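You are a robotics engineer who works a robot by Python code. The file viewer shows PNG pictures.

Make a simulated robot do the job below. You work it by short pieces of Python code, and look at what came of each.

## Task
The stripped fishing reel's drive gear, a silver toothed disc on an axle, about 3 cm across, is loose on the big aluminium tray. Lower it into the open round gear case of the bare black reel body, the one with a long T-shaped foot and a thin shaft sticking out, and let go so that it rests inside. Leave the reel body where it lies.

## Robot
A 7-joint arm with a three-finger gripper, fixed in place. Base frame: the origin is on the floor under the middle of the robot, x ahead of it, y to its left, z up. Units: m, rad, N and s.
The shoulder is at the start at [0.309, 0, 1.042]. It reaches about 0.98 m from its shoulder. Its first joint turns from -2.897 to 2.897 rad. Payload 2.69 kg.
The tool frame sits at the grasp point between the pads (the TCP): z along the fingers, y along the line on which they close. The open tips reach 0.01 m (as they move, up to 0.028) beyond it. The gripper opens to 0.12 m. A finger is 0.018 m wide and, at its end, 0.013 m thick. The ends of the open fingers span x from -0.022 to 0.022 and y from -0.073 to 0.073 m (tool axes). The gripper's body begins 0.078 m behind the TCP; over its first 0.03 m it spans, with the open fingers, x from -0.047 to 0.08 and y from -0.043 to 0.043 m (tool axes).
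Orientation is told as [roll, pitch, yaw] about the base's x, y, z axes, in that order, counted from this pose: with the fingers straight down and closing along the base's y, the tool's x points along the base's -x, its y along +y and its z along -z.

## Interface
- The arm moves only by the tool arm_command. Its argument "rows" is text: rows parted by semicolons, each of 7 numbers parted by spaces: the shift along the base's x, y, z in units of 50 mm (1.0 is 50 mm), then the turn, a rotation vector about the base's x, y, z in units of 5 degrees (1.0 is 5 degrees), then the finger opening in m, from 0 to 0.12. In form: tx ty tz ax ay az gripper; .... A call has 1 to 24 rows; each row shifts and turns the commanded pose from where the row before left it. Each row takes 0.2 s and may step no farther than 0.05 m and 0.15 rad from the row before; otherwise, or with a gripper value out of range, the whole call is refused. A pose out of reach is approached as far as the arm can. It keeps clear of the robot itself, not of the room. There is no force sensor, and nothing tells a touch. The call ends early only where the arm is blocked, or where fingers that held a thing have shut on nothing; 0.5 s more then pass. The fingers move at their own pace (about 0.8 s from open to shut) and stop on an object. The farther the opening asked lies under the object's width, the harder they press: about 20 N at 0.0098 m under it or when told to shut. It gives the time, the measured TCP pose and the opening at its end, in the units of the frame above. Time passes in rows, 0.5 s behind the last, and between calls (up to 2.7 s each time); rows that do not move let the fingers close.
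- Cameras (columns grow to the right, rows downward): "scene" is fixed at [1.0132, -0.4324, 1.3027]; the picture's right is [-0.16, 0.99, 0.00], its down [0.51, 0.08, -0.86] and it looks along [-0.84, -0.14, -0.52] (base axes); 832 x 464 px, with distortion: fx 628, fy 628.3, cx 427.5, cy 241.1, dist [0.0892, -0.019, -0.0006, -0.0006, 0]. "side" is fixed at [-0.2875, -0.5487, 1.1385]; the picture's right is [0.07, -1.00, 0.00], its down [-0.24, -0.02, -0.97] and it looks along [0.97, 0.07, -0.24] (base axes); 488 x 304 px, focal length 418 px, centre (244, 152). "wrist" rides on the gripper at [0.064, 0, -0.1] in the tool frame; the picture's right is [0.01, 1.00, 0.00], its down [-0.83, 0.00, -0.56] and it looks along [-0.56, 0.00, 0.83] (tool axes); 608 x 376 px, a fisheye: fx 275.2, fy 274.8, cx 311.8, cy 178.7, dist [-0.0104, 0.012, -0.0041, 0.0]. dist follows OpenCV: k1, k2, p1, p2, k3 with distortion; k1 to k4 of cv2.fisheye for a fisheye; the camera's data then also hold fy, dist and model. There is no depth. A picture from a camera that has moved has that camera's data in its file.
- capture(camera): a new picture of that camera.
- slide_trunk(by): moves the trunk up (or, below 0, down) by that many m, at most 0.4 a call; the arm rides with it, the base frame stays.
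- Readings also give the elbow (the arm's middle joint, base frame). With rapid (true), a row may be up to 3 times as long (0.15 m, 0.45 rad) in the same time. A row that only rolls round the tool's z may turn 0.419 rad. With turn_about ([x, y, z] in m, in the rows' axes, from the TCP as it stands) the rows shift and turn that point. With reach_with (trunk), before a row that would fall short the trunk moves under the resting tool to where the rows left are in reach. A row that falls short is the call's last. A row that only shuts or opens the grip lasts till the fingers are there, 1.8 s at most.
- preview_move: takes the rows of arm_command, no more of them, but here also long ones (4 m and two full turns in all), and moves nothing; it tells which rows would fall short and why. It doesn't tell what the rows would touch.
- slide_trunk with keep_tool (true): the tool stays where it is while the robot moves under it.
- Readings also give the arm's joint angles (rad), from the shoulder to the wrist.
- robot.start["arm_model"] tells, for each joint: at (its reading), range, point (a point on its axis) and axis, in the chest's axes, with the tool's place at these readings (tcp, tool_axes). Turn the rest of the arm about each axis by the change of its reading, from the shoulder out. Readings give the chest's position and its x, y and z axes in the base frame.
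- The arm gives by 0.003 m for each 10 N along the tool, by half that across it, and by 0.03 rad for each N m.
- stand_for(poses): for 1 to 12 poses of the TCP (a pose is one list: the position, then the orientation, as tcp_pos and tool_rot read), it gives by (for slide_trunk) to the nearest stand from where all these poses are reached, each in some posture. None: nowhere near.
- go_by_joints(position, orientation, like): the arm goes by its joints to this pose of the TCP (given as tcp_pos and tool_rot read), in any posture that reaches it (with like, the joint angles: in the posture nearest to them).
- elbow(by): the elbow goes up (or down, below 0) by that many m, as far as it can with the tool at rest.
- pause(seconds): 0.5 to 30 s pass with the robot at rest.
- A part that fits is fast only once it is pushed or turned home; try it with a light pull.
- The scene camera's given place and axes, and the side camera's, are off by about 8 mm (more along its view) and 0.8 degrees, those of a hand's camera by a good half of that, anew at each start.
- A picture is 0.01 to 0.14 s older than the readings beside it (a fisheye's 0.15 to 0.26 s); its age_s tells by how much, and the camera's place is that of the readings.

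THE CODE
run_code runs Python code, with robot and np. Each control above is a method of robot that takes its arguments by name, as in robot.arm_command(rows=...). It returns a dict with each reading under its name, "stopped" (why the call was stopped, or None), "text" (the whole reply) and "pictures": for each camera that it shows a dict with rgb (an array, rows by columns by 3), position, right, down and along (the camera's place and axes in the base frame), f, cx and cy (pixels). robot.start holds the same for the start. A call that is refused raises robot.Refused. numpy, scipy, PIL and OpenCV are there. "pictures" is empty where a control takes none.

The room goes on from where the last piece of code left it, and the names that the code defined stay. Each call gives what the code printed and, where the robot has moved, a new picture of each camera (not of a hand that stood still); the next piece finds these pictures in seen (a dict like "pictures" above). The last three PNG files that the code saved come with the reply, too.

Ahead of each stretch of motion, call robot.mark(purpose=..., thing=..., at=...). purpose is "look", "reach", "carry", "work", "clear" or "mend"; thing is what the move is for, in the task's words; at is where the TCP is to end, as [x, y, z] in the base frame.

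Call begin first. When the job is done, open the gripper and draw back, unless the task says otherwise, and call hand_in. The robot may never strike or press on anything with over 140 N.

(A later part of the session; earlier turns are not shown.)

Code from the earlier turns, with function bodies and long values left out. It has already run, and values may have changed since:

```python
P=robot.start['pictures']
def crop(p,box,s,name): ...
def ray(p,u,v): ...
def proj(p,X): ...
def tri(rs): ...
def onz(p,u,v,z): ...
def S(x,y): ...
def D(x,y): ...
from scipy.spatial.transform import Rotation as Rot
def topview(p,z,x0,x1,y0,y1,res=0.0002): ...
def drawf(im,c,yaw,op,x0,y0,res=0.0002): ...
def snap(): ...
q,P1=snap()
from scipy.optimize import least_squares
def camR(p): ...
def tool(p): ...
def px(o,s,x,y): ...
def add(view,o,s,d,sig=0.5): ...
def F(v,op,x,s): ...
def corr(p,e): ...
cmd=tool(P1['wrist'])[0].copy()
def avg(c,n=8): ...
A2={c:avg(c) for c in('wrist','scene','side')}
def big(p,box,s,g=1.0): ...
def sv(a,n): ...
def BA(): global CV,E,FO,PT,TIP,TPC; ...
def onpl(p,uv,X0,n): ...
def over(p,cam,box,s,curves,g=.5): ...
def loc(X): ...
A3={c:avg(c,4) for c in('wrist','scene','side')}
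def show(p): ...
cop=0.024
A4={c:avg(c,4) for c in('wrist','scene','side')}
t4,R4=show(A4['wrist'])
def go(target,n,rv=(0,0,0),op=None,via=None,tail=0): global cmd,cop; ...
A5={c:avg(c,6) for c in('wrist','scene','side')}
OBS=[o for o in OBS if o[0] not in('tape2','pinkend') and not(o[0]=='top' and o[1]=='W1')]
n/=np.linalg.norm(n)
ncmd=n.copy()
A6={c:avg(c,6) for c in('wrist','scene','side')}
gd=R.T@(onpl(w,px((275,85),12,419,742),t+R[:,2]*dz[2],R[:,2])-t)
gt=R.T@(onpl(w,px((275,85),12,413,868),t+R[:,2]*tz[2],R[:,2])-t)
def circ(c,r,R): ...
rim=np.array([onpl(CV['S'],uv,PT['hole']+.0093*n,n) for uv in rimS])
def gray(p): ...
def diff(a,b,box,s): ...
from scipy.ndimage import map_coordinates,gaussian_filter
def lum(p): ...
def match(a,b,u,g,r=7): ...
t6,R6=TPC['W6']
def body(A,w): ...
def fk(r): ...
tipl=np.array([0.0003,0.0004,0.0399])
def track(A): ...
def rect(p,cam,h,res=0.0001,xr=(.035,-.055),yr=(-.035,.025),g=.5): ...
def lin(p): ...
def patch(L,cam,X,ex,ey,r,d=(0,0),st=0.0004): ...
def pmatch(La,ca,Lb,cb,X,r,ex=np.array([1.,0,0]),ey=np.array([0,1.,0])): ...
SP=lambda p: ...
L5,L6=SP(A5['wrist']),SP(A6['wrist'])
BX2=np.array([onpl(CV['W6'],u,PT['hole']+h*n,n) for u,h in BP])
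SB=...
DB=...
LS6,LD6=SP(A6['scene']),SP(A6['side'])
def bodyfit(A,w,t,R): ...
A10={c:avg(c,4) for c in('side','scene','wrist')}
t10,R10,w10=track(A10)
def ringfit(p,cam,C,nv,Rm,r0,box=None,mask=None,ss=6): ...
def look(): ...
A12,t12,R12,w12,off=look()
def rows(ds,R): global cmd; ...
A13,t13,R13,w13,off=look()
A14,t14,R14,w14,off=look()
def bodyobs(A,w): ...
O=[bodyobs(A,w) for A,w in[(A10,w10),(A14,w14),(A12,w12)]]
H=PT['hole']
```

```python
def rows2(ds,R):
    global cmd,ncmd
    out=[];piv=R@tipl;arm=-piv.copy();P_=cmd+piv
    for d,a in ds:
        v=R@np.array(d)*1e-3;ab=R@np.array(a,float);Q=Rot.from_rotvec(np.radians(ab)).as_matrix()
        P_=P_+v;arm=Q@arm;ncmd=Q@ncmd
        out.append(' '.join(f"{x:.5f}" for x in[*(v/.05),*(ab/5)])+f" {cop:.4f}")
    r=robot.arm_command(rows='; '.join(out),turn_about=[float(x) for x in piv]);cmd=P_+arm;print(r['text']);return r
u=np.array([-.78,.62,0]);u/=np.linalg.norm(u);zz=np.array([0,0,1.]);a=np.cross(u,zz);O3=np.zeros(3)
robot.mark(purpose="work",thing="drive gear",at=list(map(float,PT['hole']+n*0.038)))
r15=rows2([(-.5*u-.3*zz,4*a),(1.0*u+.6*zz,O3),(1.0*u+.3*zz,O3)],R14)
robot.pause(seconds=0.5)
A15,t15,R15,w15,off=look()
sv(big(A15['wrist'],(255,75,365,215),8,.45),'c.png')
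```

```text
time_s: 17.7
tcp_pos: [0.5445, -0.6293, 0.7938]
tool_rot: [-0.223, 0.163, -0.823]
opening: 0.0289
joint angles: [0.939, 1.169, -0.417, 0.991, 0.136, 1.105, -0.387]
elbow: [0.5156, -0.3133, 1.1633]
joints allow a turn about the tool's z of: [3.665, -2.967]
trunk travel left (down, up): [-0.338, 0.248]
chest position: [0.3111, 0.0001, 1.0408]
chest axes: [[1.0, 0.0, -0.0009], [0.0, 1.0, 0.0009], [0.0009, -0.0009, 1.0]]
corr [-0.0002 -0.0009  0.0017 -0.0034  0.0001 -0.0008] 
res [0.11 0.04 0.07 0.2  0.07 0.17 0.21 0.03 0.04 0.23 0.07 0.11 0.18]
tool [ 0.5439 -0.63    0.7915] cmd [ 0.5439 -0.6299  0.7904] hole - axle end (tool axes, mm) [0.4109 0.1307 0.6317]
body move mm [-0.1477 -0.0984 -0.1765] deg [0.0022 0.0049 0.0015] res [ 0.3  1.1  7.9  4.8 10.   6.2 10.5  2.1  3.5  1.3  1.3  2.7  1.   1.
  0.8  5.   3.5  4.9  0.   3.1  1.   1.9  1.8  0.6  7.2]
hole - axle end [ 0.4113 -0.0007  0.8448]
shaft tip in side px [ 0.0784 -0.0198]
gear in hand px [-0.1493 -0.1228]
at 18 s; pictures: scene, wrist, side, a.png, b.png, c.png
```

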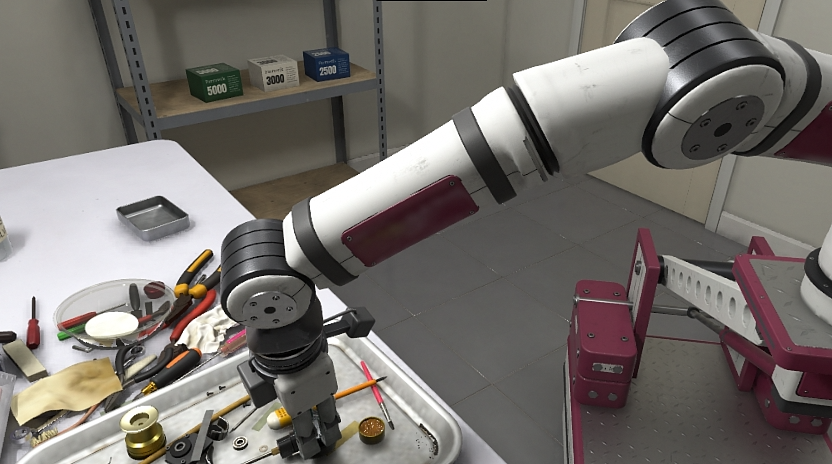

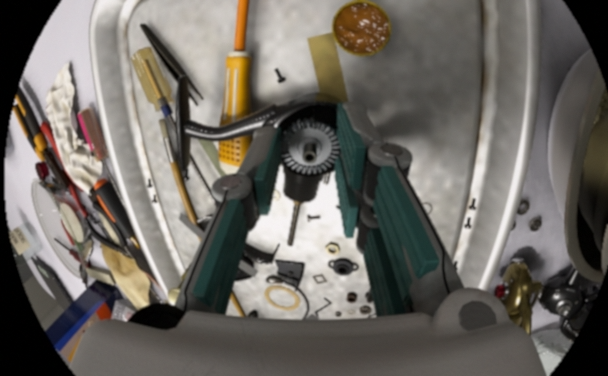

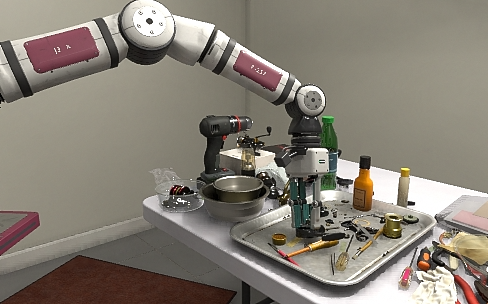

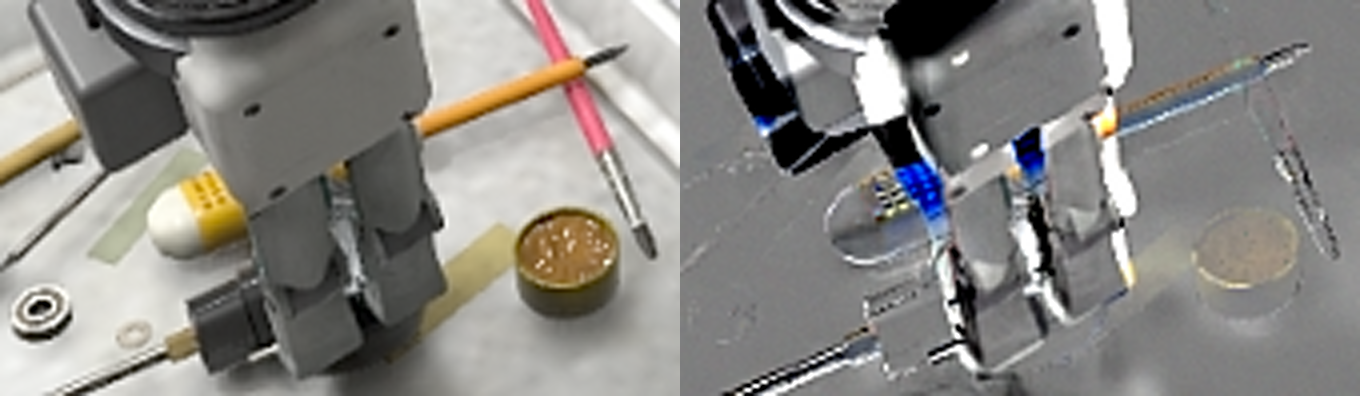

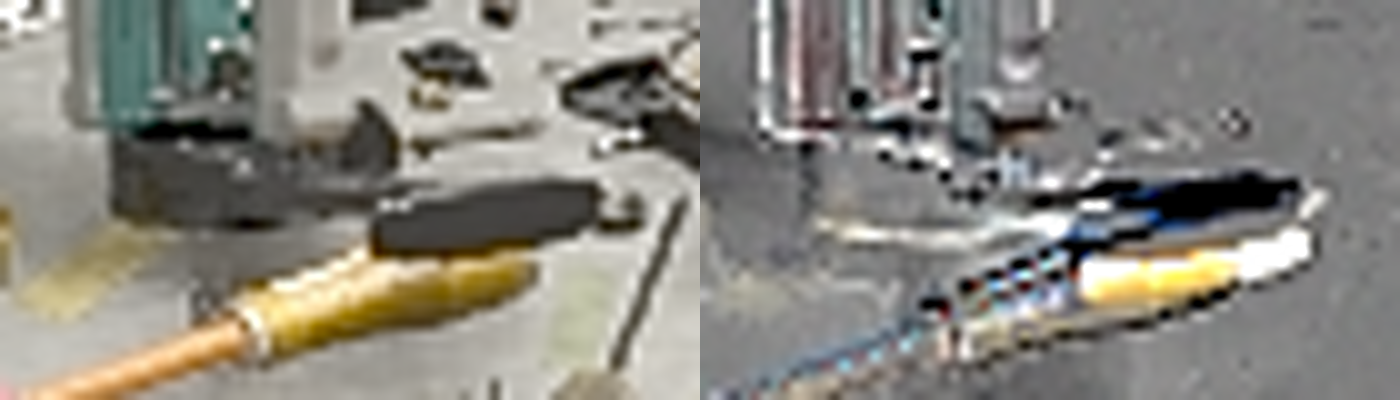

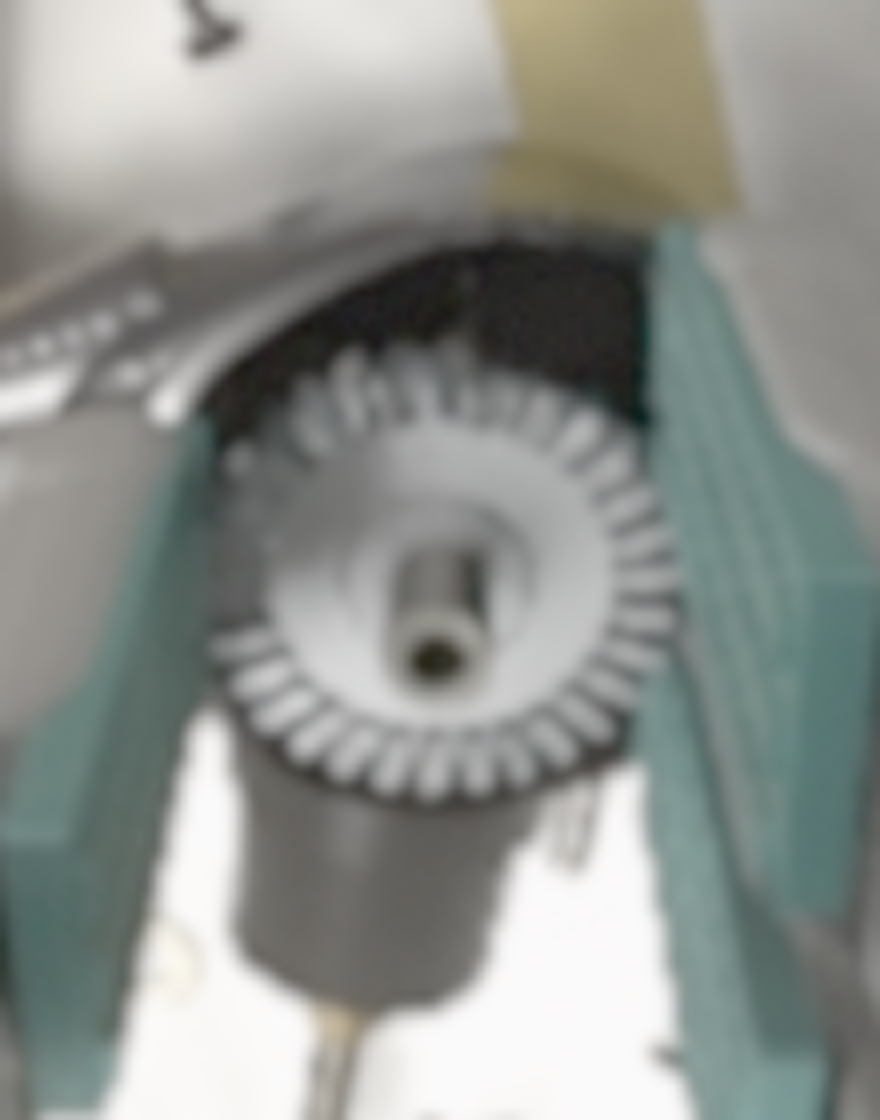

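```python
def pm2(La,ca,Lb,cb,X,r,ex,ey,e):
    Q_=Rot.from_rotvec(np.radians(e[3:])).as_matrix();X2=H+e[:3]/1000+Q_@(X-H)
    ua,I,J=patch(La,ca,X,ex,ey,r);ub,_,_=patch(Lb,cb,X2,Q_@ex,Q_@ey,r)
    T=map_coordinates(La,ua.T[::-1],order=3,prefilter=False,mode='nearest')
    Q,_=np.linalg.qr(np.stack([T,np.ones(T.size),I,J],1))
    def f(d):
        V=map_coordinates(Lb,(ub+d).T[::-1],order=3,prefilter=False,mode='nearest');return (V-Q@(Q.T@V))/V.std()
    s=least_squares(f,[.3,.3]);er=np.sqrt(np.mean(s.fun**2))
    W=s.jac.T@s.jac/len(T)/(er+.05)**2*4
    return cb,X2,s.x,er,np.linalg.cholesky(W+1e-6*np.eye(2)).T
def bodyfit2(A,w,t,R,e0):
    e=np.array(e0,float);Lw,Ls,Ld=SP(A['wrist']),SP(A['scene']),SP(A['side'])
    for k in range(3):
        ob=[pm2(L6,CV['W6'],Lw,w,X,.0025,R6[:,0],R6[:,1],e) for X in BX2[[0,1,4,8,9,10,11,12,14]]]
        ob+=[pm2(LS6,CV['S'],Ls,CV['S'],X,.004,CV['S']['right'],CV['S']['down'],e) for X in SB[[0,1,2,4]]]
        ob+=[pm2(LD6,CV['D'],Ld,CV['D'],X,.005,CV['D']['right'],CV['D']['down'],e) for X in DB[[0,2,3,4]]]
        Js=[];ds=[]
        for c,X,d,er,W in ob:
            Jp=np.stack([(proj(c,X+v*5e-4)[0]-proj(c,X-v*5e-4)[0]) for v in np.eye(3)],1)
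            r=(X-H)*1000;Jb=np.hstack([np.eye(3),np.stack([np.cross(v,r) for v in np.eye(3)],1)*np.pi/180])
            Js.append(W@Jp@Jb);ds.append(W@d)
        wt=np.ones(len(Js))
        for it in range(10):
            x=np.linalg.lstsq(np.vstack([j*a for j,a in zip(Js,wt)]),np.concatenate([d*a for d,a in zip(ds,wt)]),rcond=None)[0]
            rs=np.array([np.linalg.norm(j@x-d) for j,d in zip(Js,ds)]);wt=(1+rs**2/4)**-.25
        e+=x
    Q_=Rot.from_rotvec(np.radians(e[3:])).as_matrix()
    print('body',e,np.round(rs,1),'\n off',1000*(R.T@(H+e[:3]/1000-t)-tipl),'case axis in tool',R.T@Q_@n);return e
e10=bodyfit2(A10,w10,t10,R10,[-.8,-.2,0,0,0,.3])
e14=bodyfit2(A14,w14,t14,R14,[-.8,-.2,-.3,-.6,-.6,.3])
e12=bodyfit2(A12,w12,t12,R12,[-1,0,-.6,-1.1,-1.1,.3])
e15=bodyfit2(A15,w15,t15,R15,[0,.3,1.3,-3,4,.3])
def tf(X,e):return H+e[:3]/1000+(X-H)@Rot.from_rotvec(np.radians(e[3:])).as_matrix().T
def model(e,t,R):
    cs=[(tf(rim,e),(0,255,0)),(tf(np.array([PT['footA'],PT['footB']]),e),(0,255,0)),(tf(np.array([PT['brass'],PT['shaft']]),e),(0,255,0))]
    for xa,xb,ya,yb in[(-.009,.009,-.0145,-.0275),(.004,.022,.0145,.0275),(-.004,-.022,.0145,.0275)]:
        cs.append((np.array([t+R@[x,y,.028] for x,y in[(xa,ya),(xb,ya),(xb,yb),(xa,yb),(xa,ya)]]),(255,0,0)))
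    return cs
bx=(285,212,355,250)
sv(np.vstack([over(A10['side'],CV['D'],bx,16,model(e10,t10,R10)),over(A15['side'],CV['D'],bx,16,model(e15,t15,R15))]),'a.png')
sv(over(A15['wrist'],w15,(170,60,380,260),6,model(e15,t15,R15)),'b.png')
sv(over(A15['scene'],CV['S'],(260,400,350,464),14,model(e15,t15,R15)),'c.png')
```

```text
body [-0.7476 -0.1455  0.0044 -0.1597  0.0079  0.2627] [1.5 1.1 0.4 3.7 0.3 1.4 0.2 0.7 0.7 0.8 0.4 0.6 0.3 1.1 0.5 0.3 1.1] 
 off [-0.5943 -0.1287  0.6529] case axis in tool [ 0.0005  0.0042 -1.    ]
body [-0.8701 -0.1368 -0.0306 -0.4894 -0.3142  0.4843] [1.1 1.  0.6 2.8 0.2 0.6 0.4 0.7 0.3 0.8 0.7 0.6 1.  1.5 0.1 0.7 1.7] 
 off [-0.4093  0.322   0.2179] case axis in tool [ 0.0097  0.0043 -0.9999]
body [-0.9666 -0.0549 -0.176  -1.0568 -0.6368  0.7278] [0.7 0.6 0.4 3.7 0.3 1.  0.2 0.2 0.5 0.8 1.3 1.2 1.  1.1 0.9 2.8 2. ] 
 off [ 0.7129 -0.5091 -0.134 ] case axis in tool [ 0.021   0.0078 -0.9997]
body [-0.0588  0.5996  0.9031 -2.3605  3.7727 -0.6219] [0.7 2.4 0.9 1.2 0.6 0.9 0.5 0.5 1.  1.3 1.5 1.8 2.2 1.4 3.6 1.  5.1] 
 off [ 1.0262  0.3065 -0.2452] case axis in tool [ 0.0291  0.0355 -0.9989]
at 18 s; pictures: a.png, b.png, c.png
```

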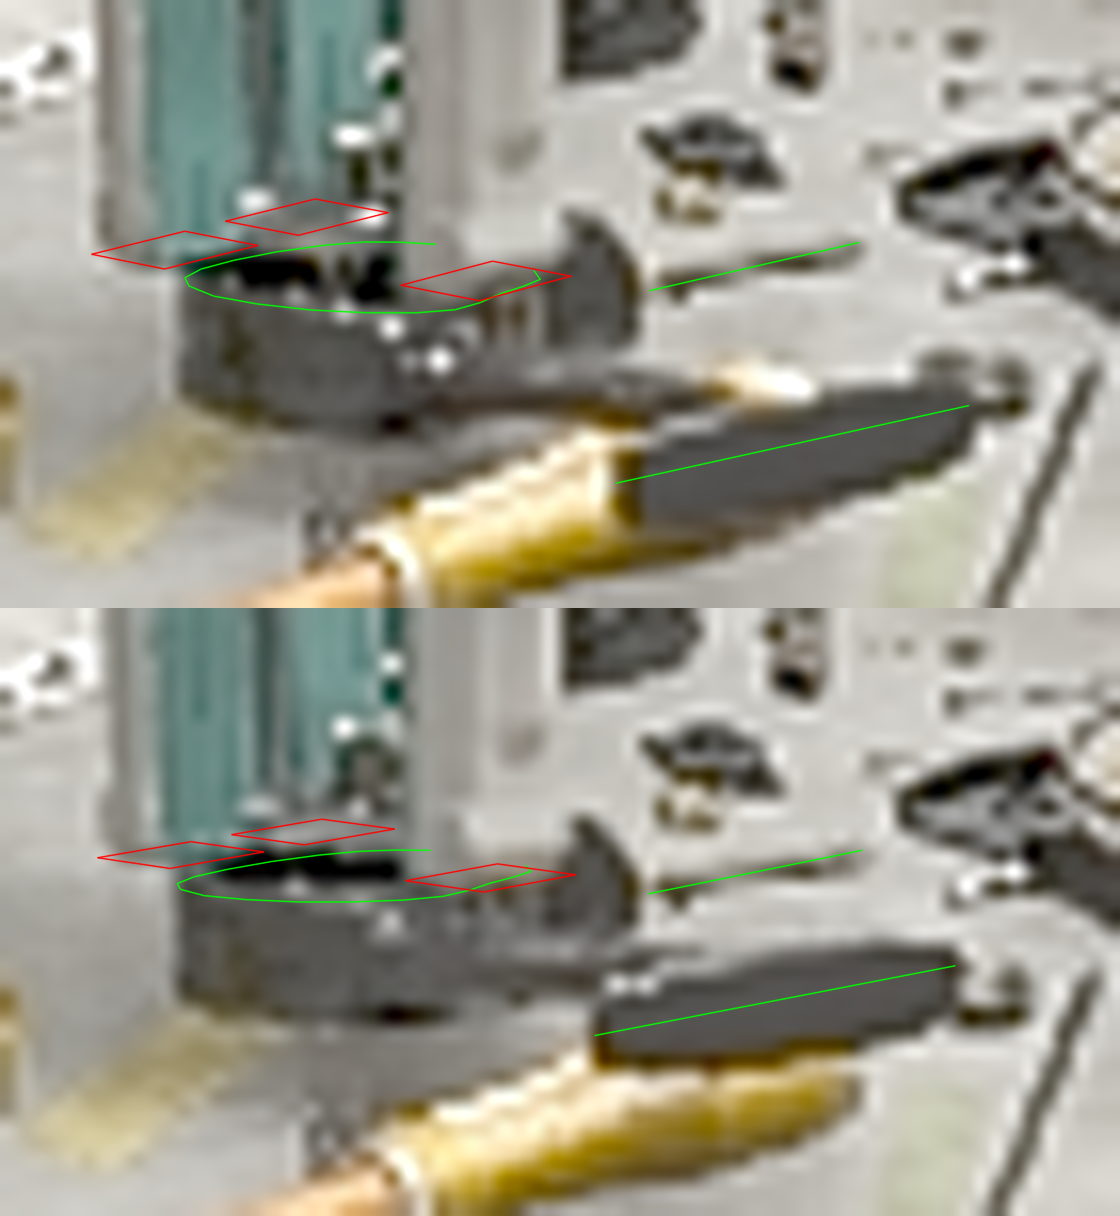

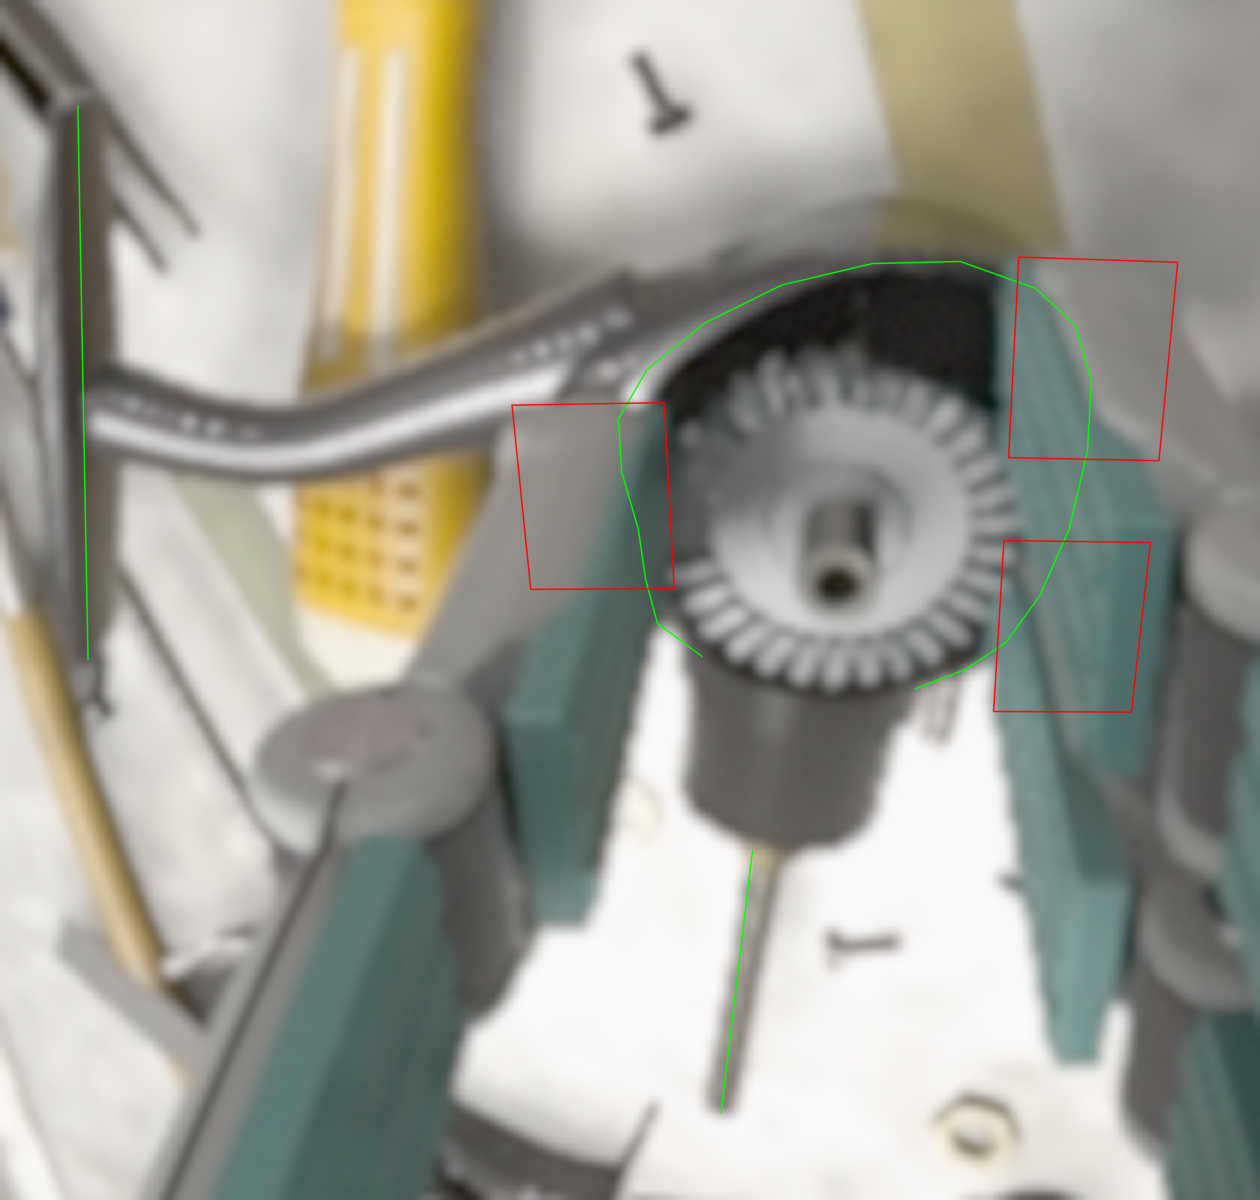

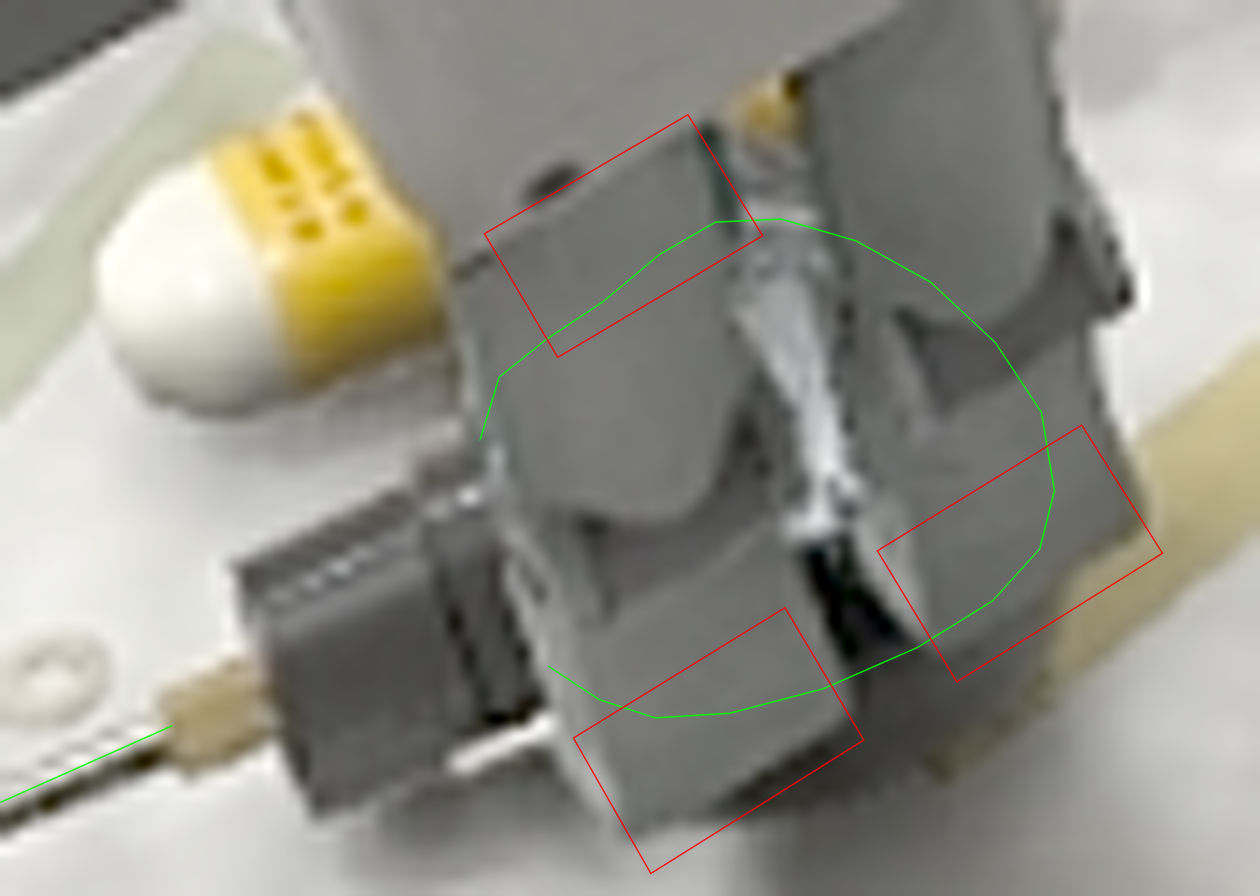

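```python
robot.mark(purpose="mend",thing="drive gear",at=[0.5401,-0.6292,0.7931])
ax=np.cross(ncmd,n);rv=ax/np.linalg.norm(ax)*np.arcsin(np.linalg.norm(ax));ncmd=n.copy();print(np.degrees(rv))
r16=go([0.5401,-0.6292,0.7931],3,rv=rv)
robot.pause(seconds=0.6)
A16={c:avg(c,4) for c in('side','scene','wrist')}
t16,R16,w16=track(A16);e16=bodyfit2(A16,w16,t16,R16,e10)
print('gear in hand',match(A6['wrist'],A16['wrist'],(309,157),(309,157),5),match(A6['wrist'],A16['wrist'],(309,147),(309,147),20))
bx=(230,365,400,464)
sv(np.hstack([big(A16['scene'],bx,4,.7),diff(A10['scene'],A16['scene'],bx,4)]),'a.png')
bx=(285,215,355,255)
sv(np.hstack([big(A16['side'],bx,10,.6),diff(A10['side'],A16['side'],bx,10)]),'b.png')
```

```text
[-0.4784 -3.9609  0.2874]
time_s: 19.1
tcp_pos: [0.5402, -0.6289, 0.7933]
tool_rot: [-0.186, 0.112, -0.811]
opening: 0.0289
joint angles: [0.962, 1.127, -0.389, 1.066, 0.162, 1.03, -0.429]
elbow: [0.5067, -0.3122, 1.1761]
joints allow a turn about the tool's z of: [3.84, -2.967]
trunk travel left (down, up): [-0.338, 0.248]
chest position: [0.3113, -0.0001, 1.0408]
chest axes: [[1.0, 0.0001, -0.0009], [-0.0001, 1.0, 0.0011], [0.0009, -0.0011, 1.0]]
corr [-0.0015 -0.0009  0.0025  0.0009  0.0032  0.0016] 
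res [ 0.25  0.06  0.18  0.31 11.95  4.87  0.37  0.13  0.08  0.06  0.02  0.07
  0.25]
tool [ 0.54   -0.6298  0.7923] cmd [ 0.5401 -0.6292  0.7931] hole - axle end (tool axes, mm) [-0.6071  1.1971  0.5382]
body [-1.332   0.7229 -0.0406 -0.2309 -0.3336 -0.9548] [1.  0.7 0.7 1.3 0.6 1.6 0.9 0.8 0.2 0.5 0.3 0.5 0.4 0.5 0.5 1.9 0.8] 
 off [0.8214 0.7733 0.8181] case axis in tool [ 0.0035 -0.002  -1.    ]
gear in hand (array([309.0003, 157.0038]), np.float64(0.015015592023365384)) (array([309.011 , 146.9993]), np.float64(0.06338083092709303))
at 20 s; pictures: scene, wrist, side, a.png, b.png
```

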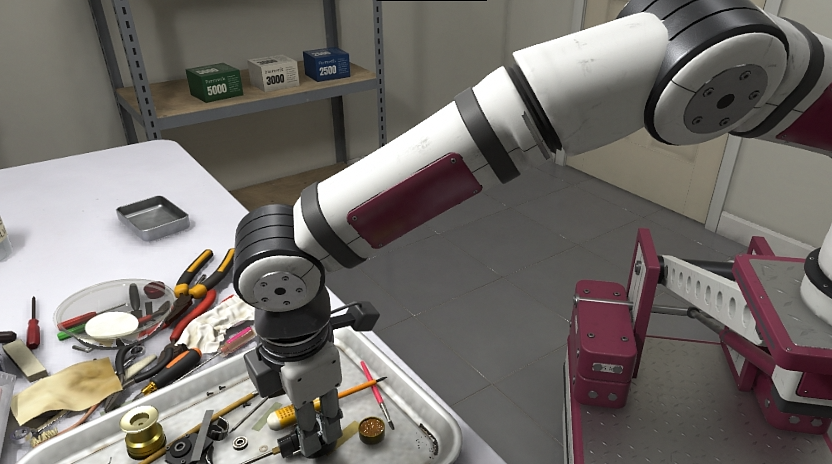

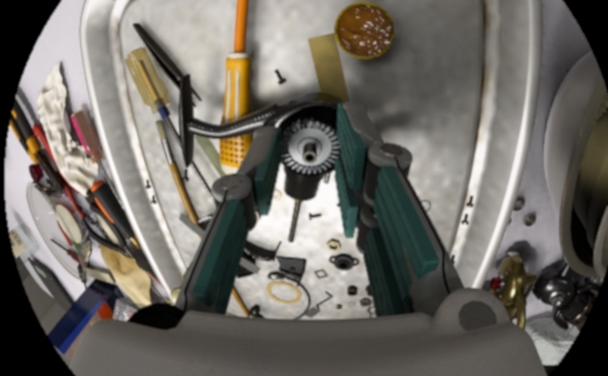

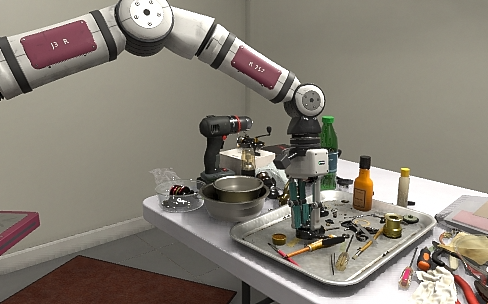

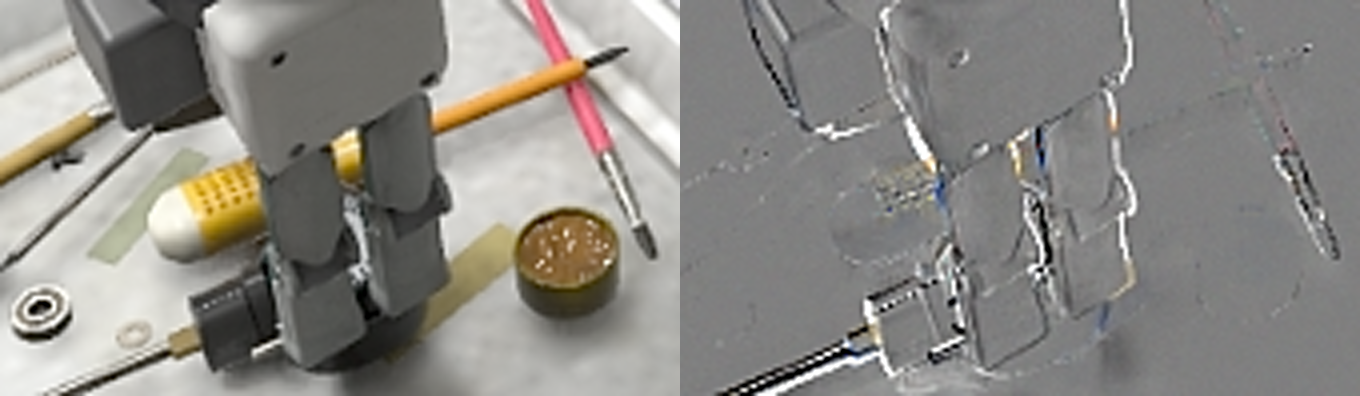

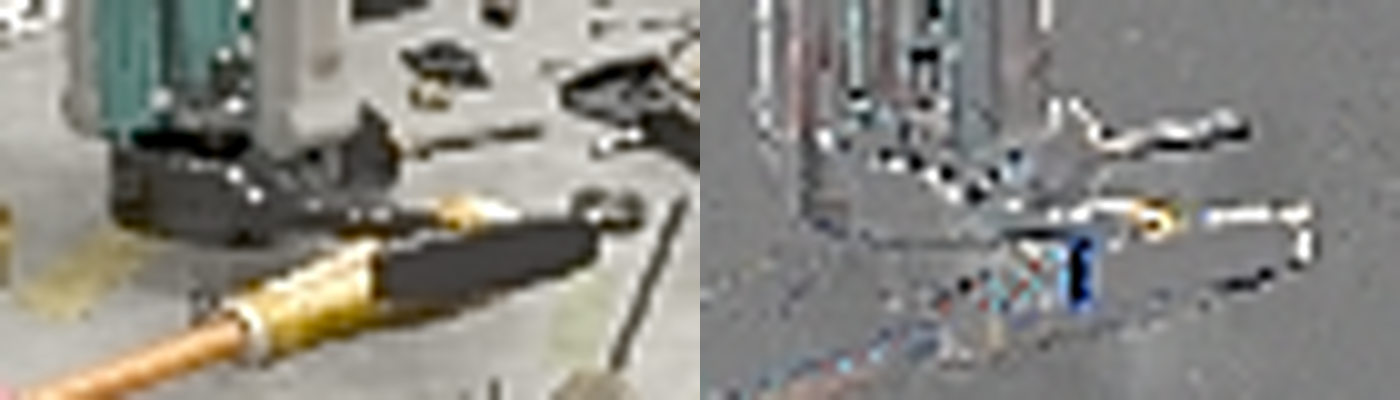

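```python
for nm,s_,w_ in[('boss1',px((265,395),15,1002,588),px((265,70),12,810,300)),('boss3',px((265,395),15,520,420),px((240,50),8,345,600)),('hole',px((265,395),15,751,623),px((275,85),12,411,293))]:
    X,e=tri([ray(CV['S'],*s_),ray(CV['W5'],*w_)]);print(nm,1000*R6.T@(X-H),np.array(e)*1000)
Sav={'f32':np.mean([A['scene']['f32'] for A in(A2,A3,A4)],0),'rgb':None}
sv(big(Sav,(288,410,340,460),22,.4),'a.png')
sv(big(A5['wrist'],(272,78,345,140),16,.35),'b.png')
sv(np.hstack([big(A2['wrist'],(222,215,288,275),12,.35),big(A3['wrist'],(222,235,288,295),12,.35)]),'c.png')
```

```text
boss1 [ 13.8574  14.7781 -11.9345] [0.1738 0.1738]
boss3 [ -8.1113 -18.4375  -9.9086] [0.7701 0.7701]
hole [-0.1535 -0.1135  0.0772] [0.2136 0.2136]
at 20 s; pictures: a.png, b.png, c.png
```

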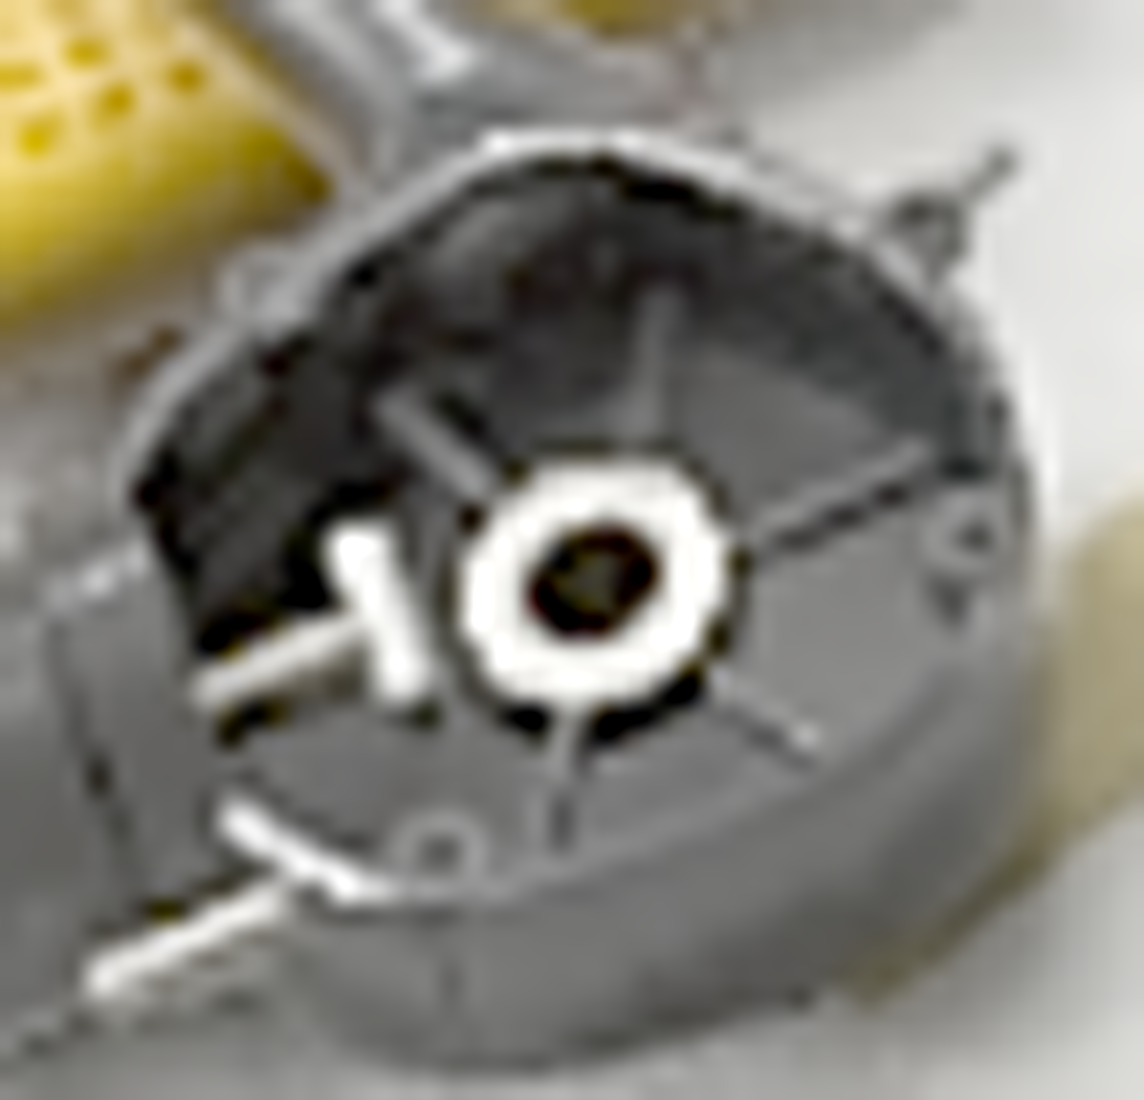

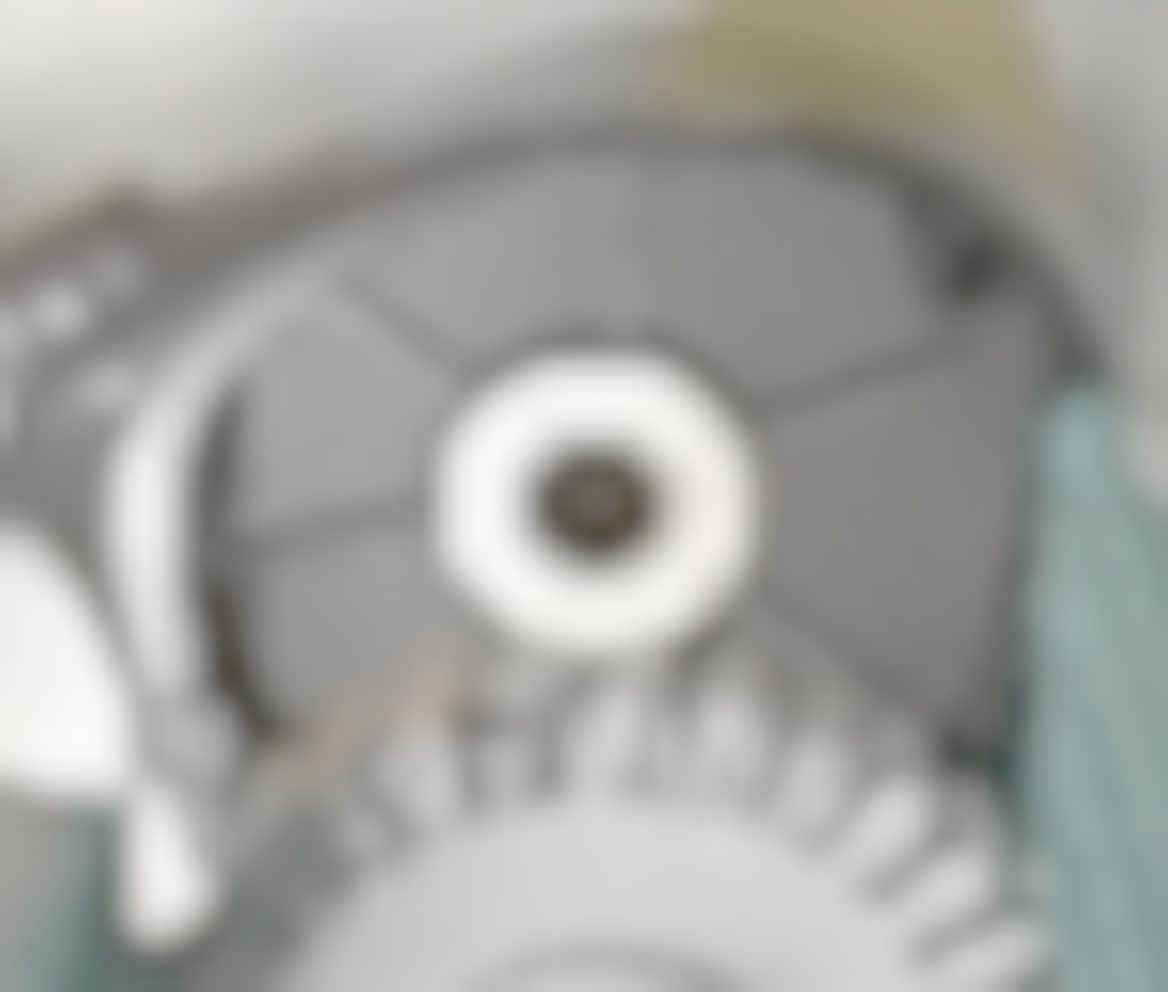

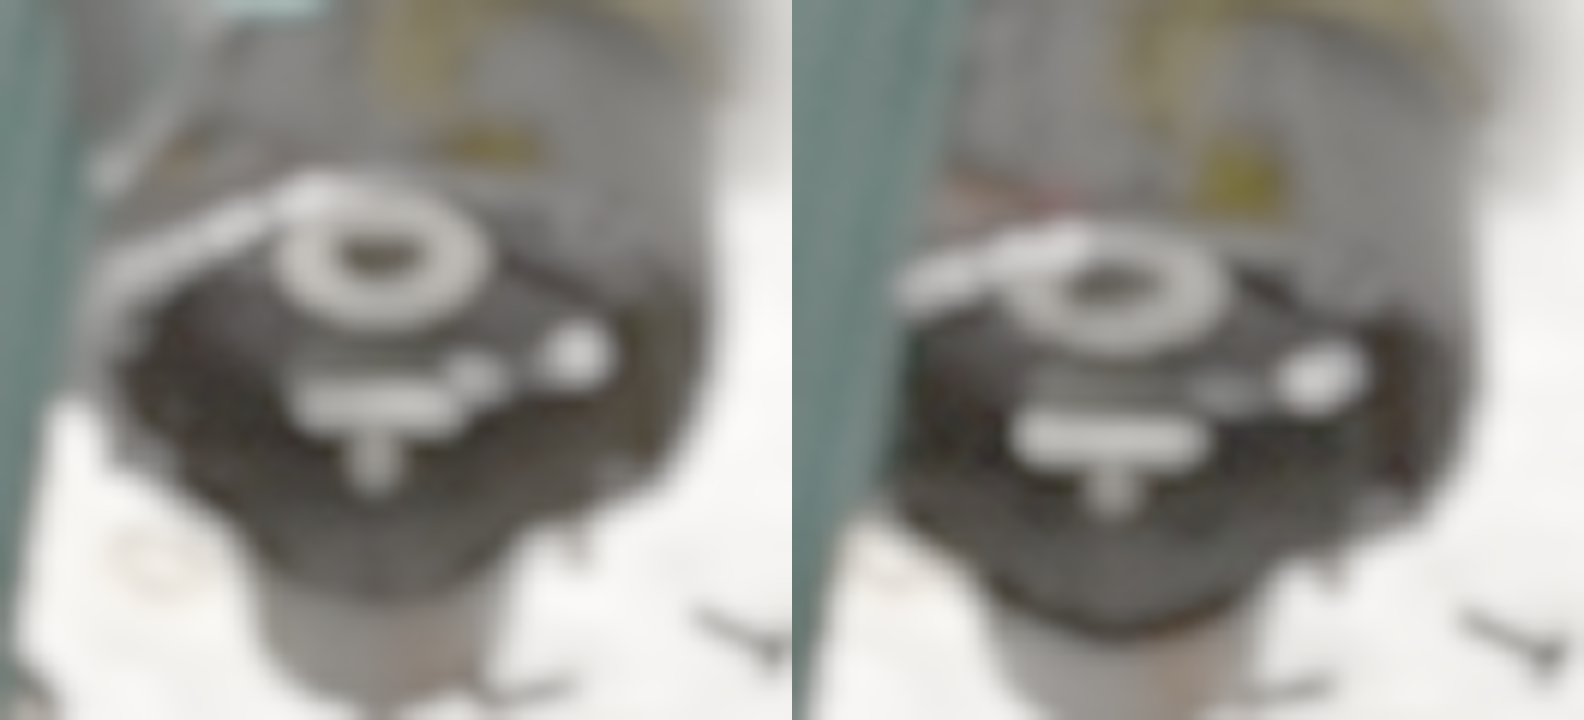

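```python
OBS0=list(OBS)
add('S',(288,410),22,{'b1':(972,533,.4),'b2':(440,854,.4),'b3':(263,292,.4)})
add('W2',(222,215),12,{'b1':(598,237,.8),'b2':(622,478,.8),'b3':(143,452,.8)})
add('W3',(222,235),12,{'b1':(563,285,.8),'b2':(593,510,.8)})
add('W5',(272,78),16,{'b3':(182,742,.7)})
for k in('b1','b2','b3'):
    X,e=tri([ray(CV[o[1]],*o[2]) for o in OBS if o[0]==k]);print(k,1000*R6.T@(X-H),np.array(e)*1000)
def floorview(p,cam,z=.7408,res=.0002,g=1):
    q=dict(cam);q['rgb']=p['rgb'];return topview(q,z,.45,.66,-.76,-.50,res=.0004)
ims=[floorview(p,CV[k]) for p,k in[(P1['wrist'],'W1'),(A2['wrist'],'W2'),(A3['wrist'],'W3'),(A5['wrist'],'W5'),(A6['wrist'],'W6'),(P['scene'],'S')]]
sv(np.vstack([np.hstack(ims[:3]),np.hstack(ims[3:])]),'a.png')
def fing(t,R,op=.0289):
    cs=[]
    for xa,xb,ya,yb in[(-.009,.009,-op/2,-op/2-.013),(.004,.022,op/2,op/2+.013),(-.004,-.022,op/2,op/2+.013)]:
        cs.append((np.array([t+R@[x,y,.028] for x,y in[(xa,ya),(xb,ya),(xb,yb),(xa,yb),(xa,ya)]]),(255,0,0)))
        for x in(xa,xb):cs.append((np.array([t+R@[x,ya,z] for z in(.028,-.012)]),(255,0,0)))
    cs.append((circ(t+R@gd,.0107,R),(0,255,0)));cs.append((np.array([t+R@gt,t+R@tipl]),(0,255,0)))
    return cs
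t3,R3=TPC['W3']
# tool pose at the grasp, from the gear's known place before it and its place in the hand
tg=PT['disc']-R4@gd
sv(np.hstack([over(A4['scene'],CV['S'],(380,394,450,464),13,fing(tg,R4)),over(A16['scene'],CV['S'],(282,394,352,464),13,fing(t16,R16))]),'b.png')
sv(np.hstack([over(A4['side'],CV['D'],(238,208,283,250),20,fing(tg,R4)),over(A16['side'],CV['D'],(286,198,331,240),20,fing(t16,R16)+[(tf(rim,e16),(0,160,255))])]),'c.png')
print(tg,t4)
```

```text
b1 [ 14.1388  15.0841 -11.6553] [0.279  0.2562 0.5343]
b2 [-14.9902  13.9641  -9.6287] [0.0313 0.3821 0.3598]
b3 [ -7.8991 -18.2477  -8.8399] [0.9963 0.4301 0.59  ]
[ 0.5014 -0.5336  0.7797] [ 0.501  -0.5331  0.7807]
at 20 s; pictures: a.png, b.png, c.png
```

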